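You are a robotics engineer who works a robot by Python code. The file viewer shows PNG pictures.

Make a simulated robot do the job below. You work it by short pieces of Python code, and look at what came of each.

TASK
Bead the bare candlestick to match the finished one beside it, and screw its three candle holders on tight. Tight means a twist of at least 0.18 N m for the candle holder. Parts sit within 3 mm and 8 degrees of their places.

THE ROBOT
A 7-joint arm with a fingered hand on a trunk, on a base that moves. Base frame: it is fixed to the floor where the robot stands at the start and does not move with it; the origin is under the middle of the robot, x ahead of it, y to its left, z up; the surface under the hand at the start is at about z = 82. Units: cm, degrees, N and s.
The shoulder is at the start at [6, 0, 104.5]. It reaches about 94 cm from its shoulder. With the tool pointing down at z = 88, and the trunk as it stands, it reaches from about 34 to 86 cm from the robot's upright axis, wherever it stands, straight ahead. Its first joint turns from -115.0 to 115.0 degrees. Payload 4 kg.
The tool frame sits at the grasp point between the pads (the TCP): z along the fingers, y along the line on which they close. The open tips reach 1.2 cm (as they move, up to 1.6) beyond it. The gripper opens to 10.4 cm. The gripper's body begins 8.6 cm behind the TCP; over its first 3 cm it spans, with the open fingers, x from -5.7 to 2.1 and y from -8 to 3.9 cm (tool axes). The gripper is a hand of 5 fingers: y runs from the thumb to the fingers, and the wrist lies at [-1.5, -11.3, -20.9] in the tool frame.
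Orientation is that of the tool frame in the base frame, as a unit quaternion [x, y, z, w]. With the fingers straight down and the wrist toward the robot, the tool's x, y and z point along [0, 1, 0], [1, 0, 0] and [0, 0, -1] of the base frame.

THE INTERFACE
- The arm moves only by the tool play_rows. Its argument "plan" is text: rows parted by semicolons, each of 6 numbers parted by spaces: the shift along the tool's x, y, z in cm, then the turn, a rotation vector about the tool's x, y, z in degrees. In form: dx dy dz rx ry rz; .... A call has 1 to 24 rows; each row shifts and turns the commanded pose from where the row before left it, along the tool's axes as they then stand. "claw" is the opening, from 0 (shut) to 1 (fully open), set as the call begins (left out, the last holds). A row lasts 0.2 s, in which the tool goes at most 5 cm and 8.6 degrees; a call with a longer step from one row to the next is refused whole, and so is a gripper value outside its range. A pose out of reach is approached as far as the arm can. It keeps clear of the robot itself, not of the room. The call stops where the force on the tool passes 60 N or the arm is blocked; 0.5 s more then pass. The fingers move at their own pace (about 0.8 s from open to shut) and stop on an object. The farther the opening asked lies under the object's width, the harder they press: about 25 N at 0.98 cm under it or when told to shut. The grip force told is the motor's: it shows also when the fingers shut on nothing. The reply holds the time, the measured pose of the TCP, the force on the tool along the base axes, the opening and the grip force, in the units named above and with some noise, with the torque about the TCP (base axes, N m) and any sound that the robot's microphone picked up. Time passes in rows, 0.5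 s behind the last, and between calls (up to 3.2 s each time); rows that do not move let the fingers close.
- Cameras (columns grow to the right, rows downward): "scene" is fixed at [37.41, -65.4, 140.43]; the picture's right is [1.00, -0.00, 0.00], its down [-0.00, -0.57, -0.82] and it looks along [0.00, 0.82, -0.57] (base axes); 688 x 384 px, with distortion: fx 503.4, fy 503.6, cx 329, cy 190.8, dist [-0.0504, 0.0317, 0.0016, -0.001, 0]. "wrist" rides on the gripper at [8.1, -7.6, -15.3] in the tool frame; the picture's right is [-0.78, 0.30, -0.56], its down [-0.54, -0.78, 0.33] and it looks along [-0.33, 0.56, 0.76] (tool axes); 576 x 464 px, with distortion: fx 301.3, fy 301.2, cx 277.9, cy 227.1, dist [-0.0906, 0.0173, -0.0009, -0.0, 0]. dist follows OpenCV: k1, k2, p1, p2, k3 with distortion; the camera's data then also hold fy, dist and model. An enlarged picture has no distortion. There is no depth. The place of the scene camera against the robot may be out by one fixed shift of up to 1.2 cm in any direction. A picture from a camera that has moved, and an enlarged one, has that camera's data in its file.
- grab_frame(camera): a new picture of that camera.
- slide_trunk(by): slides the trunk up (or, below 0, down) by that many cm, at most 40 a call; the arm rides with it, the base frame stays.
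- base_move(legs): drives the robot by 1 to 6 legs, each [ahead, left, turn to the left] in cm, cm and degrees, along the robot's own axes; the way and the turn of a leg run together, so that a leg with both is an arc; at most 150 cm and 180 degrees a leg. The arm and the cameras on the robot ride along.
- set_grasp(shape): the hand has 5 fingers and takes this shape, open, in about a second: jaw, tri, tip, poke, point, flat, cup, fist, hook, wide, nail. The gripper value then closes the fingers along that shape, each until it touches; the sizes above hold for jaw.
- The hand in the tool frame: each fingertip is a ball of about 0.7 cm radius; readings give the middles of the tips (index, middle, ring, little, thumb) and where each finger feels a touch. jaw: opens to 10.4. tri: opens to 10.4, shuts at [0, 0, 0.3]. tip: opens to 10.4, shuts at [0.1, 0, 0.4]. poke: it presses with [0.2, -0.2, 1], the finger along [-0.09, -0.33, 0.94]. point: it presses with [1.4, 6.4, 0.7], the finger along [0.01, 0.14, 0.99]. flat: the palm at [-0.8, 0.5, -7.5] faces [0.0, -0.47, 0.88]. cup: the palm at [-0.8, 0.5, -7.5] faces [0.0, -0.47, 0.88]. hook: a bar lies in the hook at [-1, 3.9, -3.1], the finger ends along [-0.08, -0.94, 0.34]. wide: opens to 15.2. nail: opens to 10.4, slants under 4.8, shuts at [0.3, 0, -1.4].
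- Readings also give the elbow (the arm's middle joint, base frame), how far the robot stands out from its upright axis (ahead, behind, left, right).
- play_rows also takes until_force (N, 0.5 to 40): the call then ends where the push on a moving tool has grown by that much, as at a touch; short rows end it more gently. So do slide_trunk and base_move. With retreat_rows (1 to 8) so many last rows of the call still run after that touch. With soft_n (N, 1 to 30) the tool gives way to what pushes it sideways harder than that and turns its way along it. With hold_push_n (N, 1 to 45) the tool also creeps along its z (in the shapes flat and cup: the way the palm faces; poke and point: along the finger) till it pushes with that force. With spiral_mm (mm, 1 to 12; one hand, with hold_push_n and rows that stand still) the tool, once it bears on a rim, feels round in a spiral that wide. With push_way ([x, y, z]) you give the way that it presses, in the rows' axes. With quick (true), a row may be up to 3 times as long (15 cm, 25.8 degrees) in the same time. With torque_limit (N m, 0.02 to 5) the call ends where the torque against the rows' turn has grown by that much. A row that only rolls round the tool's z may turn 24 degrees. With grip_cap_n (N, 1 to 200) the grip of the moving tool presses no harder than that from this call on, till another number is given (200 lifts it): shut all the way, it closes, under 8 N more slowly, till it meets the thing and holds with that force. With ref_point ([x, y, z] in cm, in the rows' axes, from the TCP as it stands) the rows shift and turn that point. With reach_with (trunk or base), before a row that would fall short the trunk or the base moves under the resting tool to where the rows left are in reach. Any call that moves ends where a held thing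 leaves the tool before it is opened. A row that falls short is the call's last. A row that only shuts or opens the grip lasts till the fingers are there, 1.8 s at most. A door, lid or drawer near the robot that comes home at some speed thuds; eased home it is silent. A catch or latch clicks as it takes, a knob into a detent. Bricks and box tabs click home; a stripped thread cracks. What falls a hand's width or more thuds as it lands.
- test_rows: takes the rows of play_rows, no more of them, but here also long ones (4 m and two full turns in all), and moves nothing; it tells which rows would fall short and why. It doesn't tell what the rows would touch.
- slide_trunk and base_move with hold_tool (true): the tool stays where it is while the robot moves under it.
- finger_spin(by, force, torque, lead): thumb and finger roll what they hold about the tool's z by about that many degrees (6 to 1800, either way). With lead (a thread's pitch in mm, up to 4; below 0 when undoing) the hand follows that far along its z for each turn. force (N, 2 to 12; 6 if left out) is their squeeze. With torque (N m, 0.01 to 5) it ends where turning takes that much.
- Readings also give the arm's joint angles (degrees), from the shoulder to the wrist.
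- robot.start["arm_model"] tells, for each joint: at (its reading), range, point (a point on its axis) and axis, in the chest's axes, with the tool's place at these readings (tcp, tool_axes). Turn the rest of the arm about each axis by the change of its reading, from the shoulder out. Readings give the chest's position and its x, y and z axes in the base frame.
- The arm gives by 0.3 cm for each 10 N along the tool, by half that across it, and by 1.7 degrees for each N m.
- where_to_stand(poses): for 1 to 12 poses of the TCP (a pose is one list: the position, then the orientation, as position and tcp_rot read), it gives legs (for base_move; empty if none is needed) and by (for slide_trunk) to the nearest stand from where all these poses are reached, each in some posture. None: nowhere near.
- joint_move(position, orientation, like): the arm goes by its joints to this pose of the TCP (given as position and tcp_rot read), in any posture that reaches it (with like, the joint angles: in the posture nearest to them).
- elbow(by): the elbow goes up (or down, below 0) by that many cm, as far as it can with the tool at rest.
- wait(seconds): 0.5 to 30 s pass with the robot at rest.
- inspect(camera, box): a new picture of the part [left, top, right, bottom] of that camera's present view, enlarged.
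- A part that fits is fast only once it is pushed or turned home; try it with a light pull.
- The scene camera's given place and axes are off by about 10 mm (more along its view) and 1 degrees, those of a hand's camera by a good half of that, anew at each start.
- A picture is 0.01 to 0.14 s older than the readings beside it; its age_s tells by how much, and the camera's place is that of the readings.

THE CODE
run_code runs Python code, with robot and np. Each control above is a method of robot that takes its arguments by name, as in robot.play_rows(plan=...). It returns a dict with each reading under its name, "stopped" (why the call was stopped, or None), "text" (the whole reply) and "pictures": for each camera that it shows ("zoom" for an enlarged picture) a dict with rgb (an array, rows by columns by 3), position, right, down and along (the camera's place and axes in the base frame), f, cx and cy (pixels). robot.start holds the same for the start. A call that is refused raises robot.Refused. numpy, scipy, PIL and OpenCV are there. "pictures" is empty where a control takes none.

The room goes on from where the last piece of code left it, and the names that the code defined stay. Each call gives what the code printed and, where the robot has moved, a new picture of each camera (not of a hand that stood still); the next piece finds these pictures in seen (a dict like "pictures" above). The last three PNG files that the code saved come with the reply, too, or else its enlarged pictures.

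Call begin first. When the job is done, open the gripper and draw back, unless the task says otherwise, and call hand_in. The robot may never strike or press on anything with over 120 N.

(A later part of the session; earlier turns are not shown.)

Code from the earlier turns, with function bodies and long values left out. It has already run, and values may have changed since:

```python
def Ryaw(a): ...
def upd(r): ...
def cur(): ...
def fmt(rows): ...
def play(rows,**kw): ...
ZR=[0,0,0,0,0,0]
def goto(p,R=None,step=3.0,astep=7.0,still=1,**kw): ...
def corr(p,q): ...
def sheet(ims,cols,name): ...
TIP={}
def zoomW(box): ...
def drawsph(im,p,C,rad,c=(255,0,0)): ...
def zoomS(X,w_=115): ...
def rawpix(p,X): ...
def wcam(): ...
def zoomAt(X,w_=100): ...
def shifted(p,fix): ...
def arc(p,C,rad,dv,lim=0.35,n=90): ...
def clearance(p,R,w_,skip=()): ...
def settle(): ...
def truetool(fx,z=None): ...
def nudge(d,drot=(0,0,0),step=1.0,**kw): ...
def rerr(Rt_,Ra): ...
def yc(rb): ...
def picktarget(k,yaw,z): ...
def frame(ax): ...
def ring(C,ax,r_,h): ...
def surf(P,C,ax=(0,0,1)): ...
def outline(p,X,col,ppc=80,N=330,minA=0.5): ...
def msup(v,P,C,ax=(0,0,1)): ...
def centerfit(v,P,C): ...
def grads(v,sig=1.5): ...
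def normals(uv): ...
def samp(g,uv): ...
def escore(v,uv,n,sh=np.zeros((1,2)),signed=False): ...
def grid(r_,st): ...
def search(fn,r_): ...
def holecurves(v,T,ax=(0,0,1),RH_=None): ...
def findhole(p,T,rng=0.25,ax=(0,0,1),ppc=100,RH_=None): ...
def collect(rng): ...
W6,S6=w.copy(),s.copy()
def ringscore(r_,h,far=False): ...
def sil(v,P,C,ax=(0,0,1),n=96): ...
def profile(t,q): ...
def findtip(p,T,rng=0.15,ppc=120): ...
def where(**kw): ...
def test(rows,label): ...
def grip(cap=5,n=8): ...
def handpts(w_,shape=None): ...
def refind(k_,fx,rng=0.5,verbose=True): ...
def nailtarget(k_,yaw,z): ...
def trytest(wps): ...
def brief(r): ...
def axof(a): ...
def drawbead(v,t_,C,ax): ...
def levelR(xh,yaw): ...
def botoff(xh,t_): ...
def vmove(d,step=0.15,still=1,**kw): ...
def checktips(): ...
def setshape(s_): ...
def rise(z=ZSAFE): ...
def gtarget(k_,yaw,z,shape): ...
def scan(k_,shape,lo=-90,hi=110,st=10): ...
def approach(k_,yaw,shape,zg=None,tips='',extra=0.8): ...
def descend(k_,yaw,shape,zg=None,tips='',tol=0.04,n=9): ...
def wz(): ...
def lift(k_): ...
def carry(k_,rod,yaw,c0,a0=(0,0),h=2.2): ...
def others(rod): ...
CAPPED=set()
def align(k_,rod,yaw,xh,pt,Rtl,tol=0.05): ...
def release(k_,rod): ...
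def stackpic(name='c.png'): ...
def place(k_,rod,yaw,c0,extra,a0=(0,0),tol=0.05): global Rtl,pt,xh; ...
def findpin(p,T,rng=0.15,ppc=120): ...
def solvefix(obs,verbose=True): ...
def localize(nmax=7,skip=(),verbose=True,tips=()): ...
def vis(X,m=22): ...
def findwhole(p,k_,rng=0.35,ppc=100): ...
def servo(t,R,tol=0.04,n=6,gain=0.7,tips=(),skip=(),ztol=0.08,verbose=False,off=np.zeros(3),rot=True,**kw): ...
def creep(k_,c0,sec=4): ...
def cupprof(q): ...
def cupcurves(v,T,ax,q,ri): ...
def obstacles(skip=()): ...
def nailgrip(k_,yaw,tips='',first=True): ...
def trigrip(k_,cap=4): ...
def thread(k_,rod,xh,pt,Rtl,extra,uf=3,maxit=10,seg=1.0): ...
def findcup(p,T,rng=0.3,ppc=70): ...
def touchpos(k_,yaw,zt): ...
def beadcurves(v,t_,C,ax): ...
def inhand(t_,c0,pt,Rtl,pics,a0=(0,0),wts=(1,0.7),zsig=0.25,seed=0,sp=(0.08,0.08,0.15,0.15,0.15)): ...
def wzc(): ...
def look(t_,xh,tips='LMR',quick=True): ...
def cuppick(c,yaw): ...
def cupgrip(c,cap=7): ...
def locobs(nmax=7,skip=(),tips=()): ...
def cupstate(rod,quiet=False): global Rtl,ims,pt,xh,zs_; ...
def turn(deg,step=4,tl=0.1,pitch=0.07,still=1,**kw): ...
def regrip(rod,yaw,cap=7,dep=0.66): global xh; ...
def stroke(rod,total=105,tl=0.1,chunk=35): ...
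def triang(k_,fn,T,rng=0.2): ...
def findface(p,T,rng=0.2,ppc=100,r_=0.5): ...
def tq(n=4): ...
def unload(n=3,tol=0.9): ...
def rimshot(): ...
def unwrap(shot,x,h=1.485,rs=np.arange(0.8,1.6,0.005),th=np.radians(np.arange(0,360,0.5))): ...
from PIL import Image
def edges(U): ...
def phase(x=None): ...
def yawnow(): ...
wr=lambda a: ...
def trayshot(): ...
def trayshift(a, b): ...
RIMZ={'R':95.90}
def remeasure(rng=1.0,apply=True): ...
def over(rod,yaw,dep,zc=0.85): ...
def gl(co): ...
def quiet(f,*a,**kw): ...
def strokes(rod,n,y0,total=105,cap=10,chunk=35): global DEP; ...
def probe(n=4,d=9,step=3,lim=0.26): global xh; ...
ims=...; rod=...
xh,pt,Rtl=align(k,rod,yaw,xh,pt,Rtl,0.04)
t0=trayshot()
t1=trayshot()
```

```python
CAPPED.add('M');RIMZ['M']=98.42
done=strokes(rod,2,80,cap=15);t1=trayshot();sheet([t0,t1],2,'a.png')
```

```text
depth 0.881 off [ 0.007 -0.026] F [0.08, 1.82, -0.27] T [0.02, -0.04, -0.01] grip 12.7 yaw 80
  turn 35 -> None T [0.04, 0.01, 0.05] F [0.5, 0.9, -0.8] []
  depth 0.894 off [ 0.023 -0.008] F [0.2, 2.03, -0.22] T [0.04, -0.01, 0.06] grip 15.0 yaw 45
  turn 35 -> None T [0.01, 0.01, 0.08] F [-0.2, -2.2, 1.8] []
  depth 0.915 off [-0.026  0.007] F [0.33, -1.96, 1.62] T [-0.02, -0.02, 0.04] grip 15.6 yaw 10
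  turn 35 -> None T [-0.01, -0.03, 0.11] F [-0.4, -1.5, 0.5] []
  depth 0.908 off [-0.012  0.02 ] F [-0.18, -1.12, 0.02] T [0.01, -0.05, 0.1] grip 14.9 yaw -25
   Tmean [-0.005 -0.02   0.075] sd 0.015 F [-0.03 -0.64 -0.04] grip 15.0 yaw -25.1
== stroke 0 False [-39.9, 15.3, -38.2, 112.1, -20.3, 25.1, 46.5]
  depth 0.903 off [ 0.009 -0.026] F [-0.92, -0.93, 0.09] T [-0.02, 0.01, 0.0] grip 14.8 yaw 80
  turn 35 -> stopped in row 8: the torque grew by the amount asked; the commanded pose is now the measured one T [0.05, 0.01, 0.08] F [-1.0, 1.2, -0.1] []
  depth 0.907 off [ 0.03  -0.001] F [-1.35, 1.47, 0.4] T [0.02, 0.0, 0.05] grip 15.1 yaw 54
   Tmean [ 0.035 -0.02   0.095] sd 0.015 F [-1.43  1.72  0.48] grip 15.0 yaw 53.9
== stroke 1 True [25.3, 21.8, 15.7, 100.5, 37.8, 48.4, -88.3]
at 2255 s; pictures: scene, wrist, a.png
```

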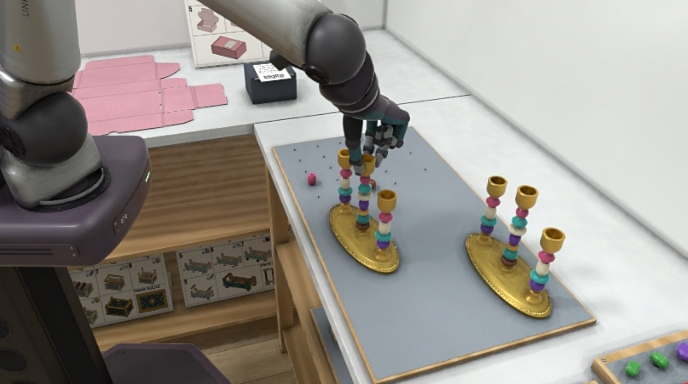

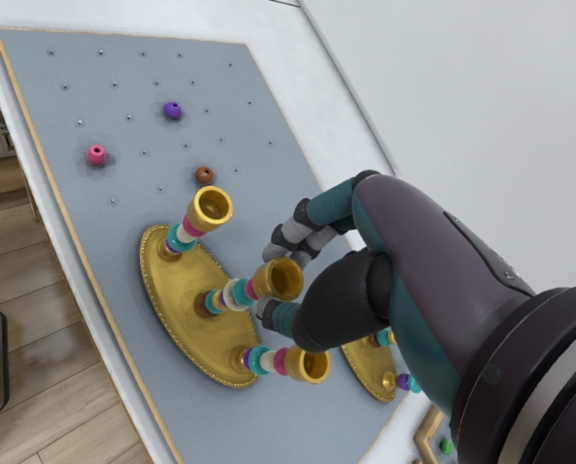

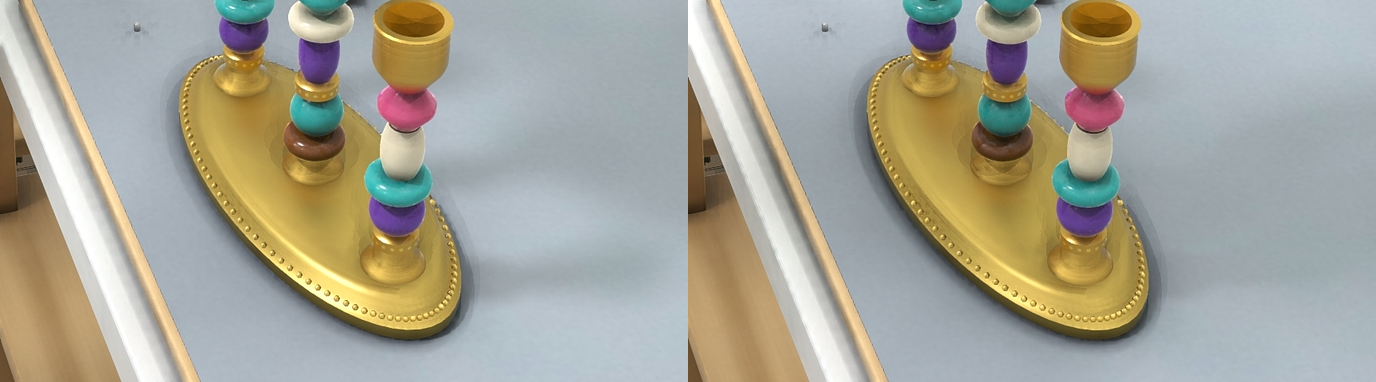

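```python
def cupS(k_):
    T=np.r_[TIP[k_][:2],RIMZ[k_]]+np.r_[SOFF.get(k_,np.zeros(2)),0];z=zoomS(T,60);o=findcup(z,T,0.5)
    if o is None or o[1]/o[2]<1.3: return None
    X=z['position']+o[0]*(T[2]-z['position'][2])/o[0][2];SOFF[k_]=(X-TIP[k_])[:2];return SOFF[k_]
SOFF={}
def probe2(n=4,d=9,step=3,lim=0.26,watch='R',push=0.0):
    global xh
    ph,amp,c=phase();y0=yawnow();tot=0;xh[:2]=c;log=[];dv=np.zeros(3);w0=cupS(watch);print('watch',w0)
    for i in range(n):
        a=np.array([0,0,1.]);k_=int(np.ceil(d/step));rows=[list(a*0.07*d/k_/360+cur()[1].T@dv/k_)+list(a*d/k_)]*k_
        r=upd(robot.play_rows(plan=fmt(rows),ref_point=[float(v) for v in xh[:3]]))
        p2,amp,c=phase();dp=(p2-ph+8.8)%11.25-8.8;ph=p2;tot+=dp
        r2=settle();T=(r['wrist_torque'][2]+r2['wrist_torque'][2])/2;log.append(T);F=np.array(r2['mean force'])
        dv=np.r_[np.clip(F[:2]/70,-0.05,0.05)*(np.linalg.norm(F[:2])>2.0),np.clip((F[2]-push)/50,-0.05,0.05)*(abs(F[2]-push)>1.2)]
        ft=np.array(r2['fingertips']);w=cupS(watch)
        print('yaw %.1f slip %.1f (sum %.1f) amp %.1f'%(yawnow(),dp,tot,amp),c.round(2),'T',r['wrist_torque'][2],r2['wrist_torque'][2],'F',F.round(1),'w',r2['width'],'th',ft[4],'ix',ft[0],'md',ft[1],'z',r2['position'][2],'tray',None if w is None or w0 is None else (w-w0).round(2),r['stopped'],[l for l in r['text'].split('\n') if l.startswith(('sound','heard','micro'))])
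        if r['stopped'] or T>lim or np.linalg.norm(F[:2])>5 or r2['width']<1.35 or abs(ft[4][0]-c[0])>0.55 or (w is not None and w0 is not None and np.linalg.norm(w-w0)>0.45): break
    return log
r=grip(20,5);brief(r);print(xh)
lg=probe2(8,lim=0.19)
```

```text
w 1.71 f 20.2 tips [ 0.83  1.56  0.53 -0.92  1.57  0.37 -0.11 -1.83  0.3 ] touch [[0.53, 1.24, 0.54], [-0.69, 1.2, 0.41], None, None, [-0.04, -1.42, 0.31]] F [-0.27, 1.63, 0.16] None
[-0.073  0.023  0.862 -0.001 -0.006]
watch [-0.03 -0.06]
yaw 44.8 slip -2.2 (sum -2.2) amp 9.7 [-0.14  0.01] T 0.1 0.08 F [-2.7  1.7  0.4] w 1.67 th [-0.16 -1.9   0.37] ix [0.74 1.5  0.51] md [-0.92  1.57  0.37] z 97.81 tray [ 0. -0.] None []
yaw 35.7 slip -1.5 (sum -3.7) amp 9.9 [-0.17 -0.  ] T 0.13 0.1 F [-3.6  1.9  0.8] w 1.65 th [-0.17 -1.93  0.32] ix [0.81 1.51 0.37] md [-0.92  1.57  0.37] z 97.77 tray [ 0.01 -0.  ] None []
yaw 26.8 slip 1.1 (sum -2.6) amp 10.2 [-0.18  0.02] T 0.1 0.09 F [-0.4  1.5  0.1] w 1.65 th [-0.03 -1.79  0.35] ix [0.81 1.51 0.37] md [-0.92  1.57  0.37] z 97.78 tray [ 0.01 -0.  ] None []
yaw 17.8 slip -0.1 (sum -2.7) amp 10.2 [-0.16  0.01] T 0.16 0.09 F [ 0.3  2.3 -0.3] w 1.62 th [-0.03 -1.79  0.35] ix [0.81 1.56 0.52] md [-0.92  1.57  0.37] z 97.81 tray [ 0.   -0.01] None []
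yaw 8.7 slip -0.6 (sum -3.3) amp 10.1 [-0.19  0.03] T 0.13 0.15 F [ 2.3  1.3 -0.2] w 1.63 th [-0.03 -1.79  0.35] ix [0.81 1.56 0.52] md [-0.93  1.7   0.45] z 97.79 tray [-0.   -0.01] None []
yaw -0.2 slip -1.0 (sum -4.3) amp 9.7 [-0.2   0.02] T 0.17 0.14 F [0.4 1.3 0.2] w 1.62 th [-0.15 -1.81  0.29] ix [0.88 1.52 0.43] md [-0.93  1.7   0.45] z 97.78 tray [-0.   -0.01] None []
yaw -9.3 slip -1.3 (sum -5.6) amp 9.7 [-0.2   0.01] T 0.13 0.16 F [0.6 0.8 0.1] w 1.61 th [-0.2  -1.75  0.34] ix [0.88 1.52 0.43] md [-0.93  1.7   0.45] z 97.87 tray [-0.01 -0.02] None []
yaw -18.1 slip 0.2 (sum -5.4) amp 8.4 [-0.19  0.01] T 0.15 0.15 F [0.6 0.1 0.2] w 1.62 th [-0.07 -1.81  0.29] ix [0.88 1.52 0.43] md [-0.93  1.7   0.45] z 97.85 tray [-0.01 -0.02] None []
at 2269 s; pictures: scene, wrist, 7131_zoom.png, 7133_zoom.png, 7135_zoom.png
```

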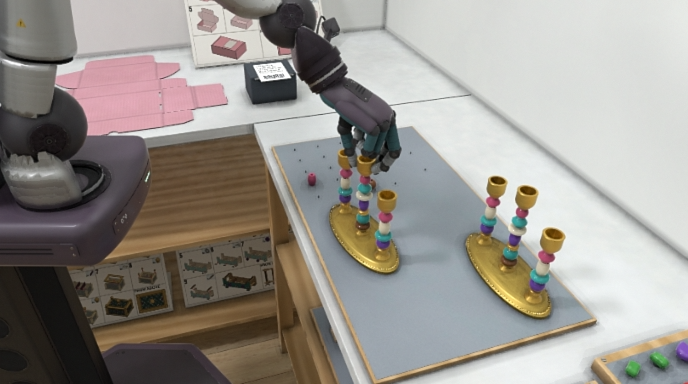

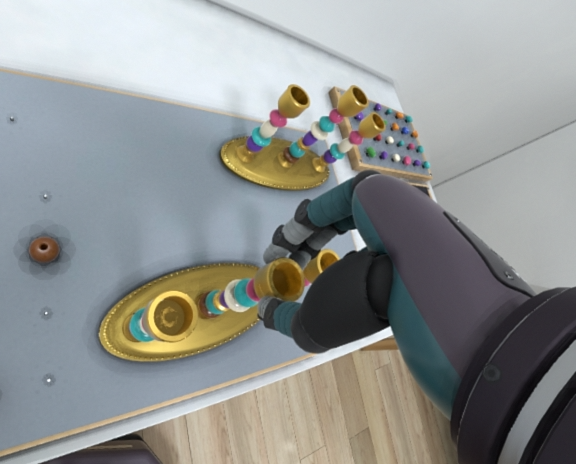

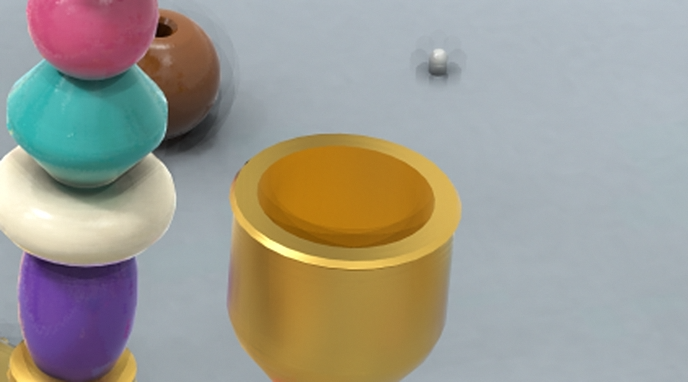

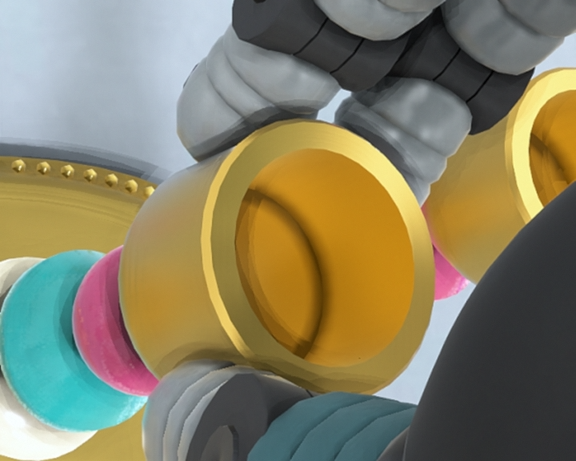

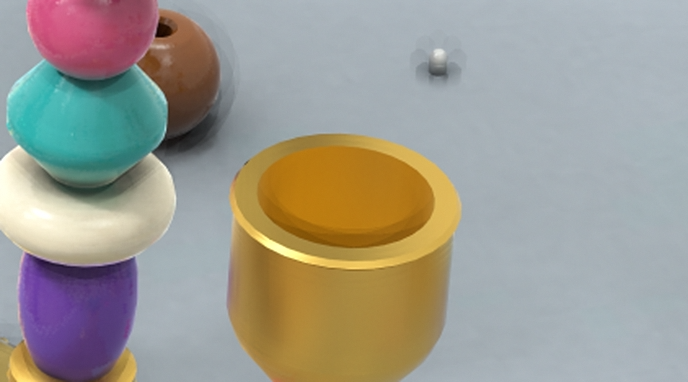

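```python
B,F=quiet(regrip,rod,70,cap=10,dep=0.99);r=grip(24,8);brief(r);cupstate(rod)
lg=probe2(8,lim=0.255)
```

```text
depth 0.912 off [ 0.024 -0.037] F [0.74, 1.45, 0.03] T [0.02, 0.01, -0.02] grip 9.6 yaw 70
  w 1.78 f 24.3 tips [ 0.95  1.61  0.35 -0.91  1.61  0.46  0.05 -1.75  0.11] touch [[0.71, 1.21, 0.42], [-0.7, 1.2, 0.39], None, None, [0.01, -1.39, 0.28]] F [0.93, 1.37, -0.05] None
  in hand: centre [0.022 0.029 0.784] tilt deg [-0.5 -0. ] score 9.94
  bottom [43.052  0.702 95.428] axis [0.2 0.1] [7]
  depth 0.916 off [ 0.024 -0.037] F [1.43, 1.22, -0.02] T [0.07, -0.03, 0.02] grip 23.6 yaw 70
watch [-0.043 -0.083]
yaw 61.0 slip -7.9 (sum -7.9) amp 9.1 [-0.06  0.  ] T 0.07 0.08 F [-1.  -0.4  0.3] w 1.7 th [-0.24 -1.81  0.17] ix [0.91 1.48 0.42] md [-0.91  1.61  0.46] z 97.72 tray [0. 0.] None []
yaw 52.3 slip -1.5 (sum -9.4) amp 10.1 [-0.11 -0.01] T 0.17 0.16 F [-0.1 -0.2  0.2] w 1.74 th [-0.15 -1.97  0.2 ] ix [0.86 1.58 0.44] md [-0.91  1.61  0.46] z 97.71 tray [0. 0.] None []
yaw 43.2 slip 2.0 (sum -7.4) amp 9.1 [-0.06  0.  ] T 0.17 0.15 F [0.3 0.5 1.9] w 1.74 th [-0.23 -1.94  0.26] ix [0.75 1.6  0.36] md [-0.91  1.61  0.46] z 97.69 tray [-0. -0.] None []
yaw 34.2 slip 2.2 (sum -5.2) amp 9.9 [-0.01 -0.02] T 0.22 0.19 F [ 0.8 -1.   0. ] w 1.75 th [ 0.04 -1.95  0.36] ix [0.75 1.6  0.36] md [-0.95  1.52  0.46] z 97.65 tray [-0. -0.] None []
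yaw 25.3 slip 0.3 (sum -4.9) amp 10.5 [-0.   -0.01] T 0.21 0.2 F [ 0.7 -0.5  0.1] w 1.74 th [ 0.04 -1.95  0.36] ix [0.75 1.6  0.36] md [-0.95  1.52  0.46] z 97.65 tray [-0.01 -0.  ] None []
yaw 16.3 slip -0.6 (sum -5.5) amp 10.3 [-0.01 -0.01] T 0.19 0.21 F [ 2.1 -2.7  0.1] w 1.74 th [ 0.04 -1.95  0.36] ix [0.75 1.6  0.36] md [-0.95  1.52  0.46] z 97.66 tray [-0.02 -0.  ] None []
yaw 7.4 slip -0.8 (sum -6.3) amp 9.4 [-0.01 -0.02] T 0.2 0.19 F [-0.4  1.8  0.1] w 1.74 th [-0.07 -1.87  0.29] ix [0.75 1.6  0.36] md [-0.95  1.52  0.46] z 97.65 tray [-0.02 -0.  ] None []
yaw -1.8 slip -0.1 (sum -6.4) amp 9.0 [ 0.01 -0.01] T 0.24 0.25 F [ 1.8  1.8 -0.1] w 1.74 th [ 0.   -1.89  0.27] ix [0.75 1.6  0.36] md [-0.95  1.52  0.46] z 97.66 tray [-0.02 -0.01] None []
at 2297 s; pictures: scene, wrist, 7217_zoom.png, 7219_zoom.png, 7221_zoom.png
```

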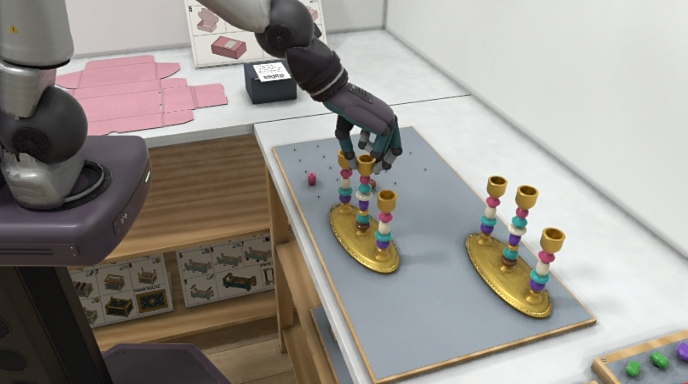

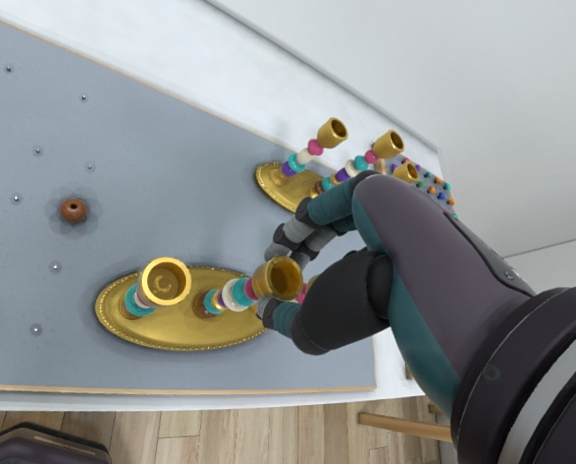

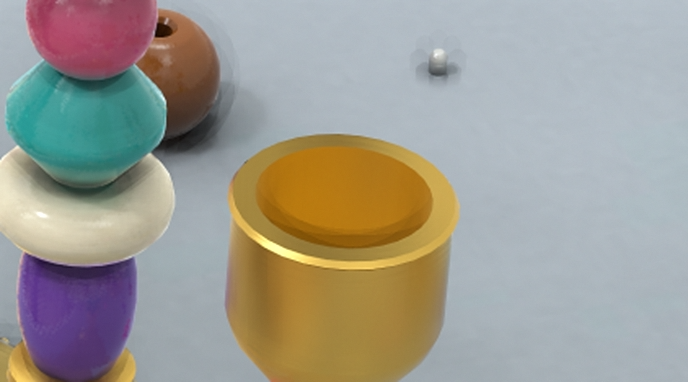

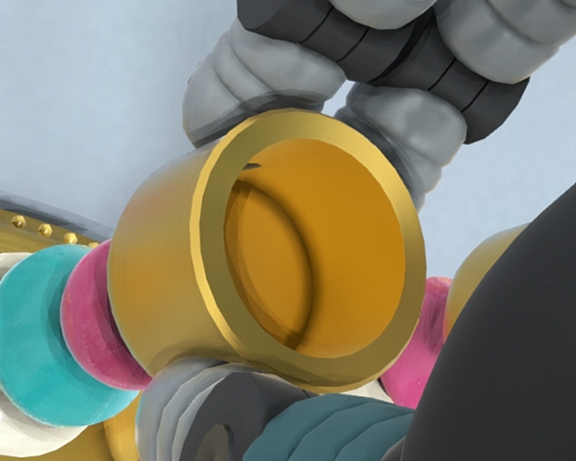

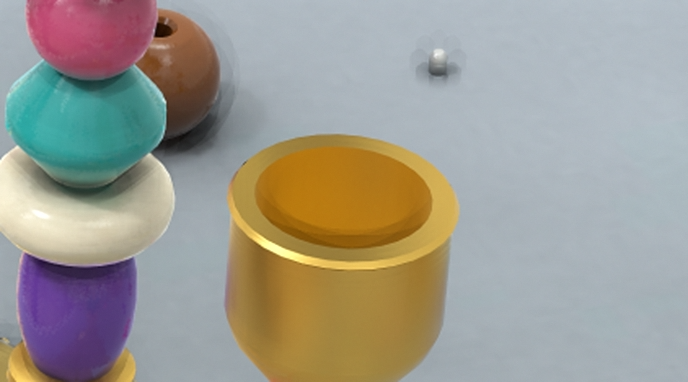

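```python
lg=probe2(3,d=8,lim=0.27);m=tq(4)
```

```text
watch [-0.068 -0.093]
yaw -9.7 slip -1.3 (sum -1.3) amp 9.4 [-0.02 -0.01] T 0.24 0.23 F [ 0.2 -0.1  0.2] w 1.72 th [-0.1  -1.91  0.18] ix [0.75 1.6  0.36] md [-0.95  1.52  0.46] z 97.65 tray [-0. -0.] None []
yaw -17.8 slip -0.7 (sum -2.0) amp 10.2 [-0.01 -0.02] T 0.28 0.22 F [ 0.5 -0.4 -2.3] w 1.72 th [-0.1  -1.91  0.18] ix [0.75 1.6  0.36] md [-0.95  1.52  0.46] z 97.68 tray [-0. -0.] None []
yaw -25.7 slip 0.2 (sum -1.8) amp 10.3 [ 0.   -0.01] T 0.29 0.28 F [-0.4  2.1 -0. ] w 1.76 th [ 0.08 -1.94  0.15] ix [0.75 1.6  0.36] md [-0.95  1.52  0.46] z 97.65 tray [-0.   -0.01] None []
   Tmean [-0.005 -0.02   0.255] sd 0.011 F [-0.26  2.32  0.07] grip 24.4 yaw -25.7
at 2304 s; pictures: scene, wrist, 7232_zoom.png, 7234_zoom.png, 7236_zoom.png
```

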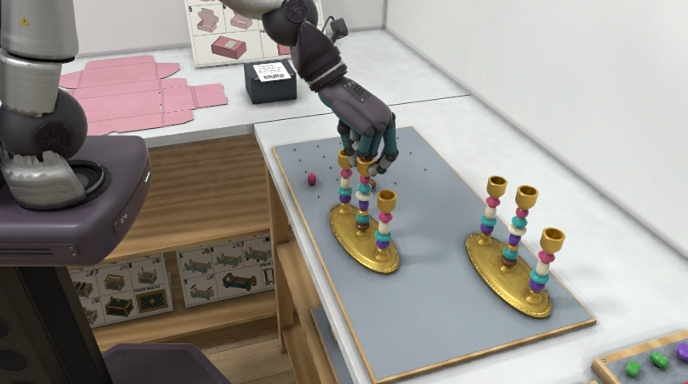

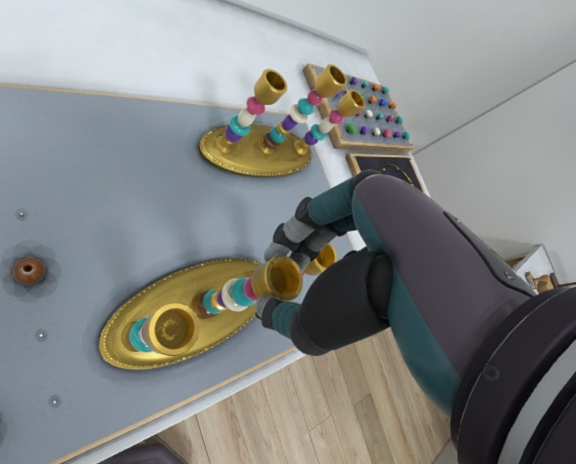

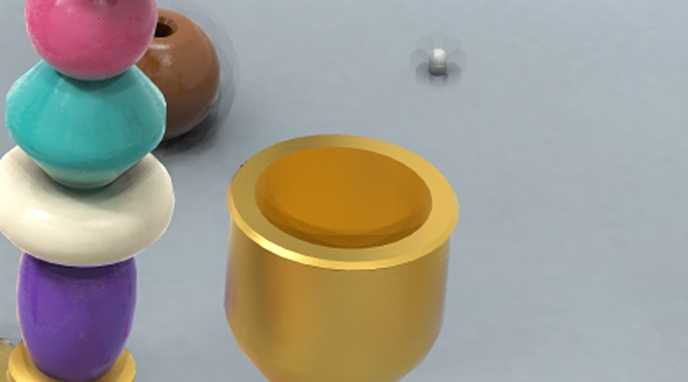

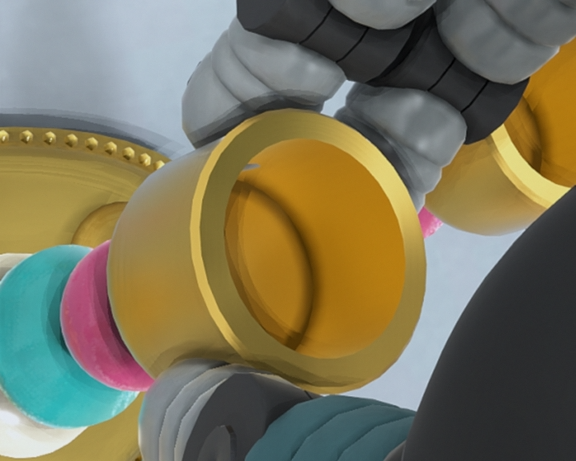

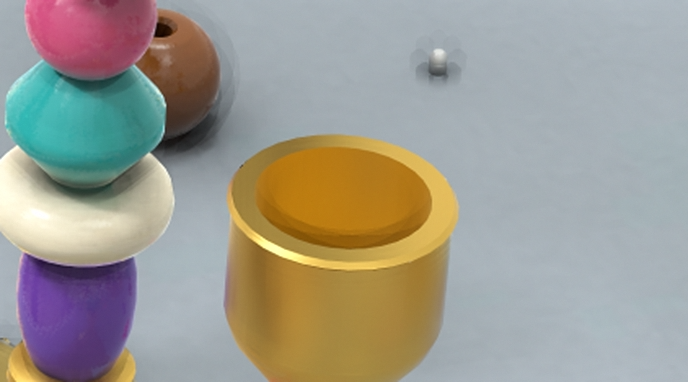

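```python
r=play([ZR]*5,claw=3.7/10.4);brief(r);rise(104)
goto([44.0,-1.0,104],50,step=2,astep=6);RIMZ['M']=98.39
remeasure(0.4)
for rd in 'LR':
  for y_ in range(95,-30,-15):
    C=TIP[rd]+[0,0,-0.87+1.485];tg=C-Ryaw(y_)@[0,0.07,0.78]
    print(rd,y_,[clearance(tg+[0,0,d_],y_,3.7,('rod'+rd,)) for d_ in (0,2,4)])
```

```text
w 3.78 f 0.0 tips [ 0.87  2.61  0.38 -0.88  2.58  0.42  0.   -2.74  0.3 ] touch None F [-0.12, 0.22, -0.1] None
  fix [-0.094 -0.007  0.015] [-0.035  0.01   0.05 ] xpink:0.008 xbrown:0.005 xpurple:0.006 pin4:0.012 pin5:0.001 pin1:0.001 pin0:0.008
   L [40.334  6.71  95.91 ] moved [ 0.07  -0.018] total [-1.261  0.288] 4.93 1.69
   M [43.048  0.69  98.39 ] moved [ 0.021 -0.049] total [-0.474  0.587] 3.74 1.45
   R [45.76  -5.325 95.9  ] moved [-0.084 -0.072] total [0.307 0.895] 2.94 1.39
   rot 7.29 resid [ 0.002 -0.006  0.002 -0.003 -0.004  0.008]
L 95 [(0.8, 'capM'), (1.3, 'capM'), (1.8, 'capM')]
L 80 [(1.5, 'capM'), (2.0, 'capM'), (2.3, 'capM')]
L 65 [(2.2, 'capM'), (2.8, 'capM'), (3.0, 'capM')]
L 50 [(1.4, 'capM'), (2.7, 'capM'), (3.7, 'capM')]
L 35 [(0.8, 'capM'), (2.2, 'capM'), (3.9, 'capM')]
L 20 [(0.4, 'capM'), (1.6, 'capM'), (3.4, 'capM')]
L 5 [(-0.4, 'capM'), (1.2, 'capM'), (3.1, 'capM')]
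L -10 [(-0.3, 'capM'), (1.2, 'capM'), (2.4, 'capM')]
L -25 [(0.5, 'capM'), (1.1, 'capM'), (1.5, 'capM')]
R 95 [(-0.6, 'capM'), (-0.1, 'capM'), (0.8, 'capM')]
R 80 [(0.6, 'capM'), (0.7, 'capM'), (1.2, 'capM')]
R 65 [(1.9, 'capM'), (1.9, 'capM'), (2.0, 'capM')]
R 50 [(2.9, 'capM'), (2.9, 'capM'), (2.9, 'capM')]
R 35 [(3.5, 'capM'), (3.5, 'capM'), (3.5, 'capM')]
R 20 [(4.2, 'capM'), (4.2, 'capM'), (4.2, 'capM')]
R 5 [(3.8, 'capM'), (4.0, 'capM'), (4.0, 'capM')]
R -10 [(2.8, 'capM'), (3.2, 'capM'), (3.3, 'capM')]
R -25 [(1.9, 'capM'), (2.3, 'capM'), (2.6, 'capM')]
at 2310 s; pictures: scene, wrist, 7252_zoom.png, 7253_zoom.png, 7254_zoom.png
```

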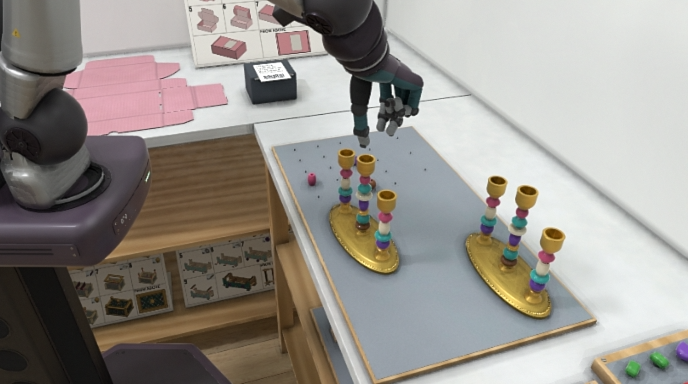

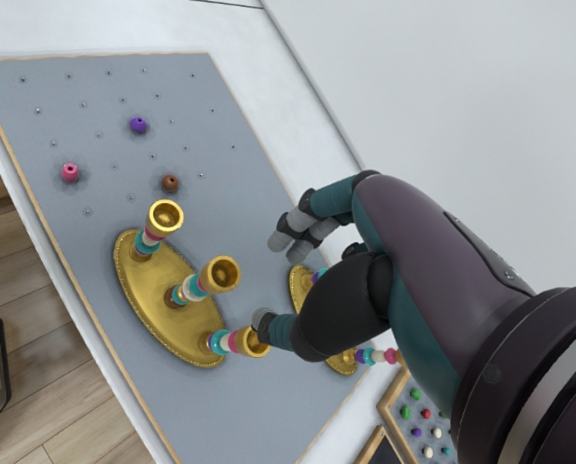

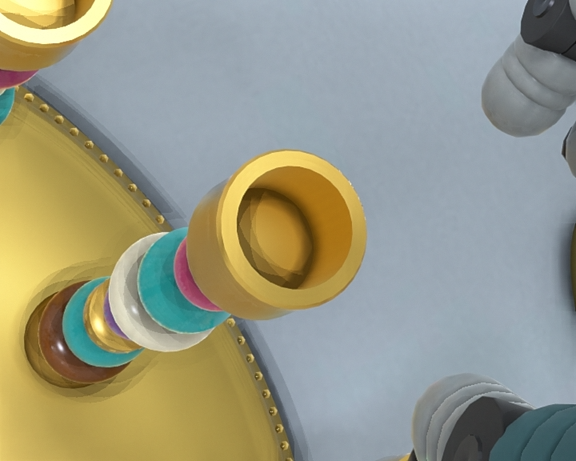

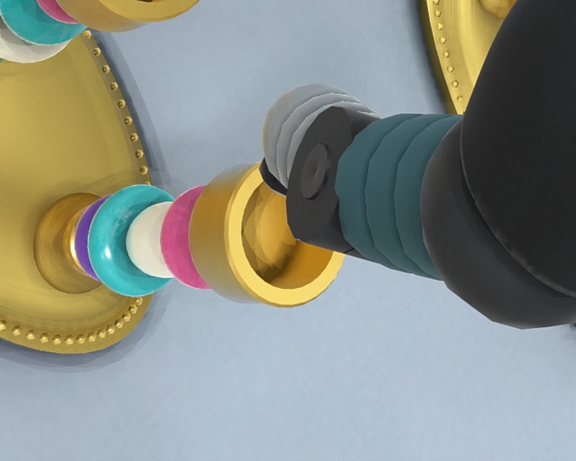

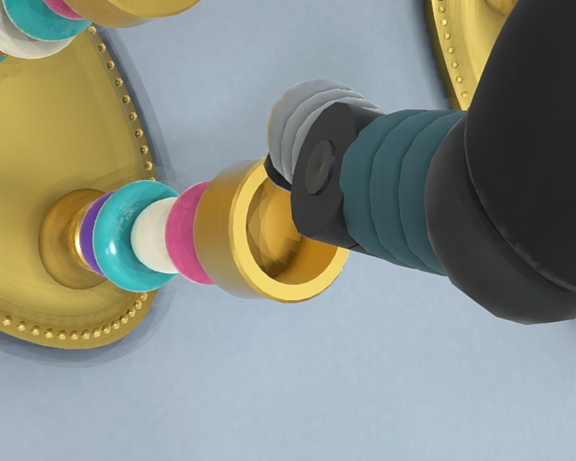

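```python
rod='L'
C=TIP[rod]+[0,0,-0.87+1.485]
print([(y_,clearance(C-Ryaw(y_)@[0,0.07,0.8],y_,2.0,('rodL',))) for y_ in (80,70,60,50,45)])
over('L',78,0.87,zc=0.78)
r=grip(10,5);r=grip(24,8);brief(r);xh=np.r_[0,0.05,0.8,0,0];cupstate(rod);sheet(ims,2,'a.png')
```

```text
[(80, (1.8, 'capM')), (70, (2.3, 'capM')), (60, (1.9, 'capM')), (50, (1.4, 'capM')), (45, (1.2, 'capM'))]
clear [(1.6, 'capM'), (2.0, 'capM'), (2.2, 'capM'), (2.6, 'capM')]
  fix [-0.004 -0.129 -0.053] [-0.008 -0.039  0.003] xpink:0.007 xbrown:0.005 xpurple:0.009 pin4:0.014 pin5:0.005 pin1:0.002 pin0:0.009
  err [ 0.125  0.066 -0.177] [-0.2   0.02 -0.25] F [ 0.29  0.31 -0.01] n 7
  err [0.03  0.009 0.003] [-0.23  0.04 -0.25] F [ 0.11 -0.18  0.17] n 7
  fix [-0.076 -0.069  0.079] [-0.077 -0.021  0.039] xpink:0.008 xpurple:0.010 pin4:0.014 pin5:0.005 pin1:0.004 pin0:0.010 pin2:0.007
  err [-0.018 -0.093  0.058] [-0.19  0.04 -0.24] F [ 0.08 -0.02 -0.02] n 7
  err [-0.021 -0.097  0.047] [-0.19  0.05 -0.25] F [-0.24  0.12 -0.01] n 7
  err [-0.022  0.05  -0.005] [-0.17  0.06 -0.26] F [0.18 0.41 0.01] n 7
  w 1.71 f 23.4 tips [ 0.93  1.66  0.36 -0.85  1.61  0.43 -0.02 -1.81  0.25] touch [[0.87, 1.3, 0.36], [-0.6, 1.3, 0.4], None, None, [0.01, -1.24, 0.32]] F [0.81, 1.03, 0.02] None
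  in hand: centre [0.076 0.089 0.78 ] tilt deg [-0.2  0.3] score 10.33
  bottom [40.322  6.72  92.932] axis [0.1 0. ] [7]
  depth 0.885 off [-0.009  0.003] F [1.17, 0.92, -0.22] T [0.01, 0.02, -0.03] grip 24.8 yaw 78
at 2324 s; pictures: scene, wrist, a.png
```

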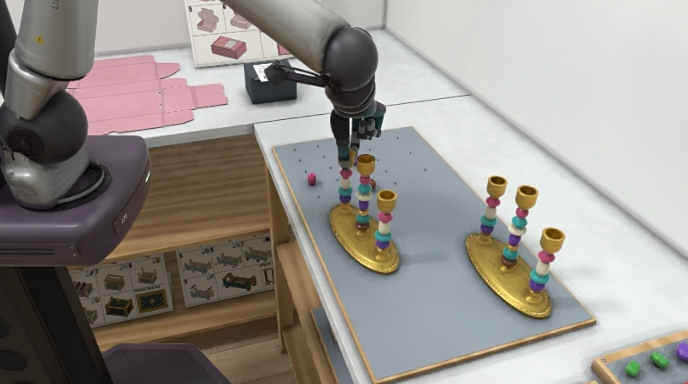

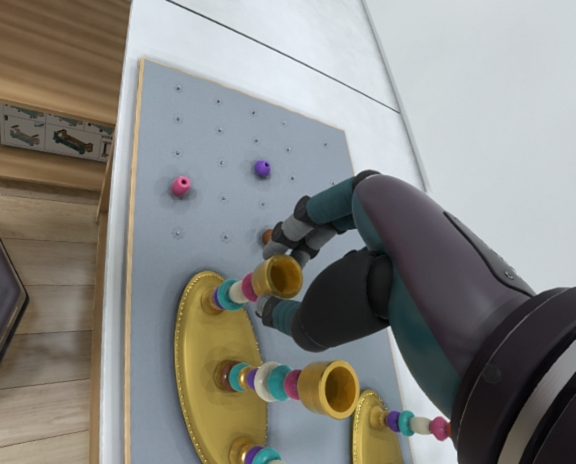

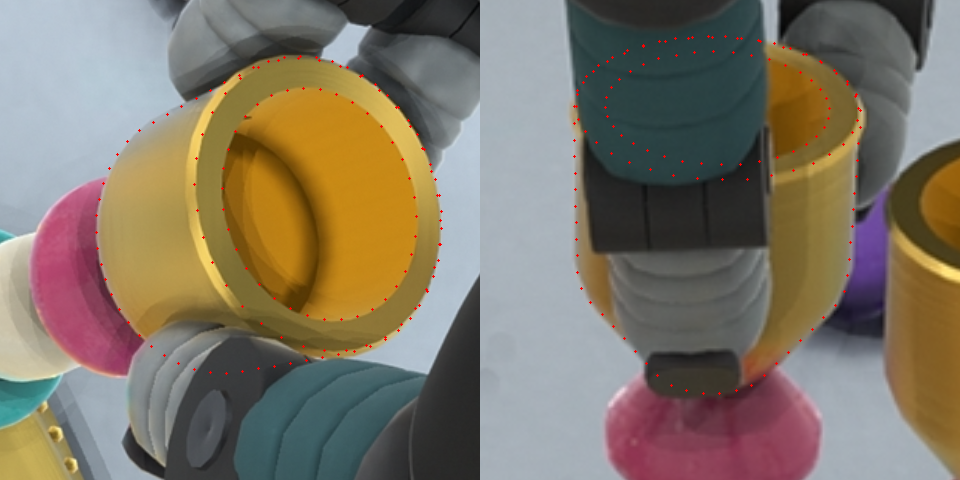

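```python
SOFF={}
lg=probe2(4,d=7,step=2.4,lim=0.25);m=tq(2)
r=play([ZR]*5,claw=3.7/10.4);brief(r)
```

```text
watch [ 0.007 -0.014]
yaw 71.1 slip -6.9 (sum -6.9) amp 9.9 [-0.01  0.11] T 0.06 0.08 F [ 0.6  2.8 -0.4] w 1.7 th [-0.25 -1.83  0.35] ix [1.05 1.6  0.41] md [-0.73  1.66  0.48] z 95.15 tray [-0.01 -0.01] None []
yaw 64.6 slip -4.8 (sum -11.7) amp 9.5 [-0.02  0.12] T 0.26 0.24 F [-2.   2.7  0.2] w 1.6 th [-0.2  -1.67  0.33] ix [1.05 1.6  0.41] md [-0.96  1.76  0.46] z 95.13 tray [ 0.   -0.01] None []
yaw 57.7 slip -5.9 (sum -17.6) amp 9.9 [-0.01  0.12] T 0.35 0.28 F [ 1.7 -0.7  0.1] w 1.57 th [-0.15 -1.71  0.3 ] ix [0.99 1.45 0.39] md [-0.91  1.72  0.37] z 95.31 tray [-0.01 -0.02] None []
   Tmean [-0.03 -0.03  0.  ] sd 0.010 F [0.09 7.08 1.5 ] grip 23.8 yaw 57.3
  w 3.67 f 0.0 tips [ 0.87  2.52  0.41 -0.88  2.64  0.39  0.   -2.65  0.24] touch [None, None, None, None, [0.71, -3.21, -0.46]] F [0.29, 3.12, 1.58] None
at 2334 s; pictures: scene, wrist, 7311_zoom.png, 7313_zoom.png, 7315_zoom.png
```

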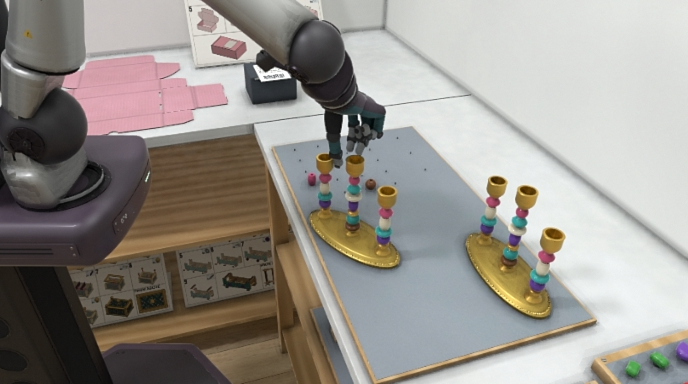

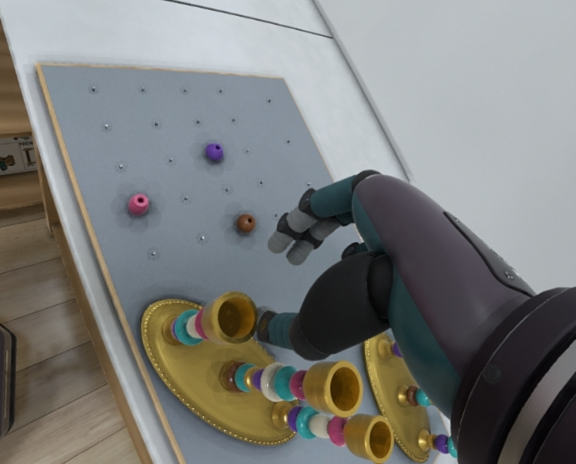

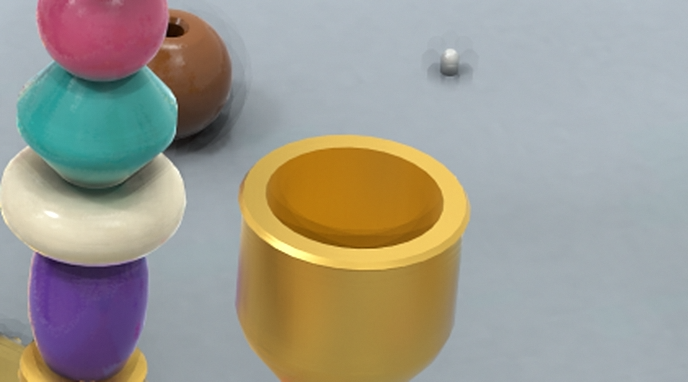

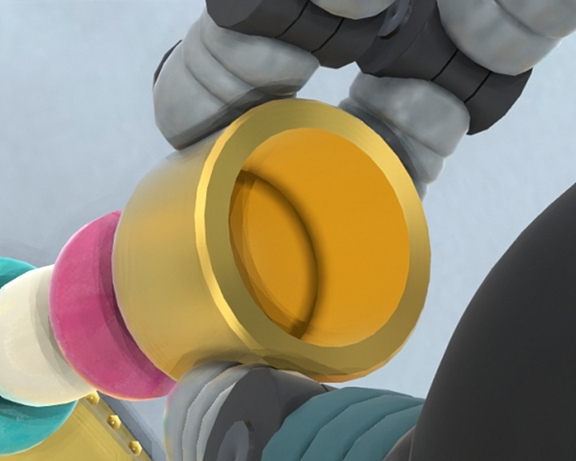

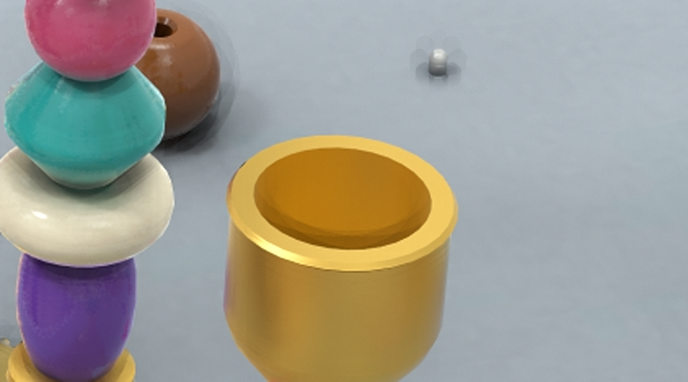

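```python
print(r['text'])
r=settle();print(r['text'])
a=zoomS(np.array([40,2,90.]),190)['rgb'];b=zoomW([130,240,410,464])['rgb']
Image.fromarray(a).save('a.png');Image.fromarray(b).save('b.png')
```

```text
clock: 2333.8
position: [40.33, 7.15, 95.44]
tcp_rot: [0.282, 0.96, 0.003, -0.001]
force: [1.5, -1.4, -0.4]
mean force: [0.29, 3.12, 1.58]
wrist_torque: [-0.02, 0.01, 0.03]
width: 3.67
finger_force: 0.0
shape: tri
fingertips: [[0.87, 2.52, 0.41], [-0.88, 2.64, 0.39], [-2.53, -0.68, -5.51], [-3.75, -0.77, -6.29], [0.0, -2.65, 0.24]]
touch: [-, -, -, -, [0.71, -3.21, -0.46]]
joint angles: [-1.1, 19.4, -7.1, 108.0, 52.0, 46.6, -97.5]
elbow: [7.83, 0.26, 137.6]
joints allow a turn about the tool's z of: [40.0, -160.0]
trunk travel left (down, up): [-62.6, 36.4]
robot x, y, heading: [-9.78, 0.11, 0.1]
stands out: [56.8, 27.6, 27.6, 27.6]
chest position: [-9.71, 0.07, 104.55]
chest axes: [[1.0, 0.0, -0.0013], [0.0, 1.0, -0.0006], [0.0013, 0.0006, 1.0]]
clock: 2334.3
position: [40.32, 7.16, 95.44]
tcp_rot: [0.282, 0.96, 0.003, -0.001]
force: [0.9, 0.3, -1.2]
mean force: [0.96, -0.51, 0.02]
wrist_torque: [-0.03, 0.0, 0.02]
width: 3.7
finger_force: 0.1
shape: tri
fingertips: [[0.87, 2.52, 0.41], [-0.88, 2.64, 0.39], [-2.53, -0.68, -5.51], [-3.75, -0.77, -6.29], [0.0, -2.65, 0.24]]
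touch: [-, -, -, -, [0.7, -3.2, -0.52]]
joint angles: [-1.1, 19.4, -7.1, 108.0, 52.0, 46.6, -97.5]
elbow: [7.83, 0.26, 137.6]
trunk travel left (down, up): [-62.6, 36.4]
robot x, y, heading: [-9.78, 0.1, 0.1]
stands out: [56.8, 27.6, 27.6, 27.6]
chest position: [-9.71, 0.07, 104.55]
chest axes: [[1.0, 0.0, -0.0014], [0.0, 1.0, -0.0006], [0.0014, 0.0006, 1.0]]
at 2334 s; pictures: scene, wrist, a.png, b.png
```

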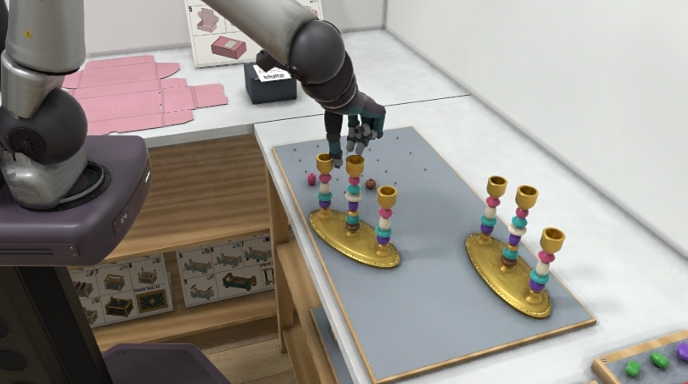

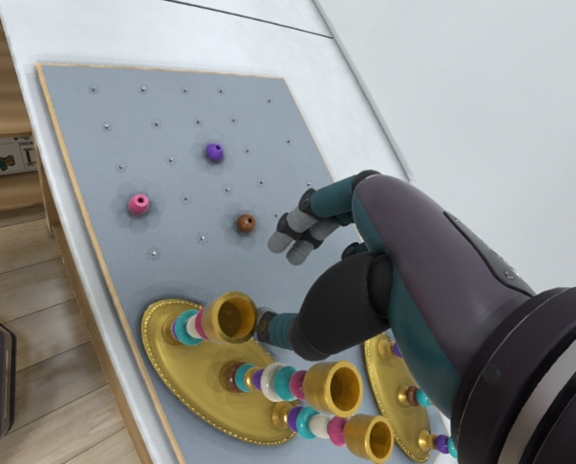

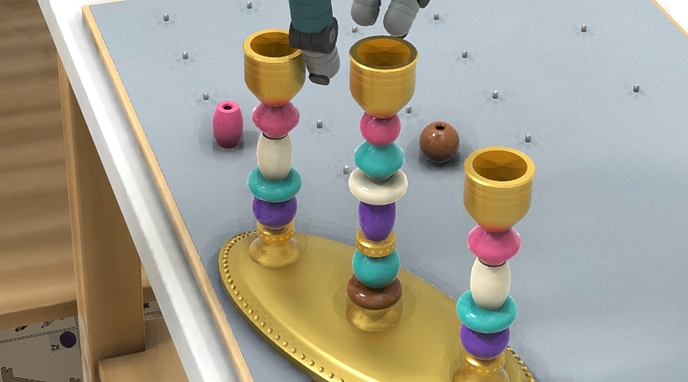

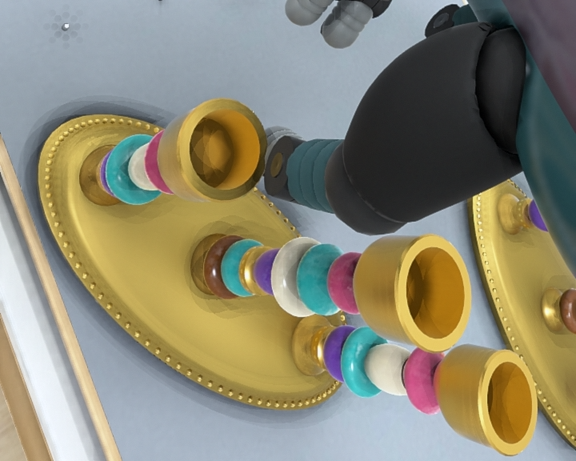

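```python
r=vmove([0.9,1.0,0.1],step=0.2,still=2);brief(r)
r=vmove([0.2,0.5,3],step=0.5,until_force=3,still=1);brief(r)
if not r['stopped']:
    rise(104.5)
    sc=corr(robot.grab_frame(camera='scene')['pictures']['scene'],S6)
    for k_,uv in (('L',(324,158)),('M',(355,160)),('R',(388,191))):
        z_=RIMZ[k_];d_=(np.array(sc['right'])*(uv[0]-sc['cx'])/sc['f']+np.array(sc['down'])*(uv[1]-sc['cy'])/sc['f']+np.array(sc['along']));X=sc['position']+d_*(z_-sc['position'][2])/d_[2];print(k_,X)
        TIP[k_][:2]=X[:2]
    goto([43.5,-1.0,105],50,step=2,astep=6)
    remeasure(0.65);print(TIP)
```

```text
w 3.74 f 0.0 tips [ 0.87  2.52  0.41 -0.88  2.64  0.39  0.07 -2.71  0.32] touch None F [0.15, 0.33, 0.04] None
  w 3.74 f 0.1 tips [ 0.87  2.52  0.41 -0.88  2.64  0.39  0.07 -2.71  0.32] touch None F [-0.1, -0.3, 0.7] None
L [36.658  4.989 95.91 ]
M [41.341  0.262 98.39 ]
R [46.019 -4.34  95.9  ]
  fix [ 0.039 -0.082 -0.061] [-0.032 -0.031 -0.049] xpink:0.010 xbrown:0.008 xpurple:0.006 pin4:0.016 pin5:0.003 pin1:0.002 pin0:0.007
   L [36.806  5.256 95.91 ] moved [0.149 0.267] total [-4.788 -1.166] 4.95 1.74
   M [41.377  0.493 98.39 ] moved [0.036 0.23 ] total [-2.146  0.39 ] 4.08 1.54
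   R [45.936 -4.263 95.9  ] moved [-0.082  0.078] total [0.483 1.957] 2.71 1.31
   rot 26.83 resid [ 0.007 -0.009  0.005 -0.003 -0.012  0.012]
{'L': array([36.799,  5.265, 93.817]), 'M': array([41.372,  0.496, 96.343]), 'R': array([45.949, -4.274, 93.807])}
at 2341 s; pictures: scene, wrist, 7336_zoom.png, 7337_zoom.png, 7338_zoom.png
```

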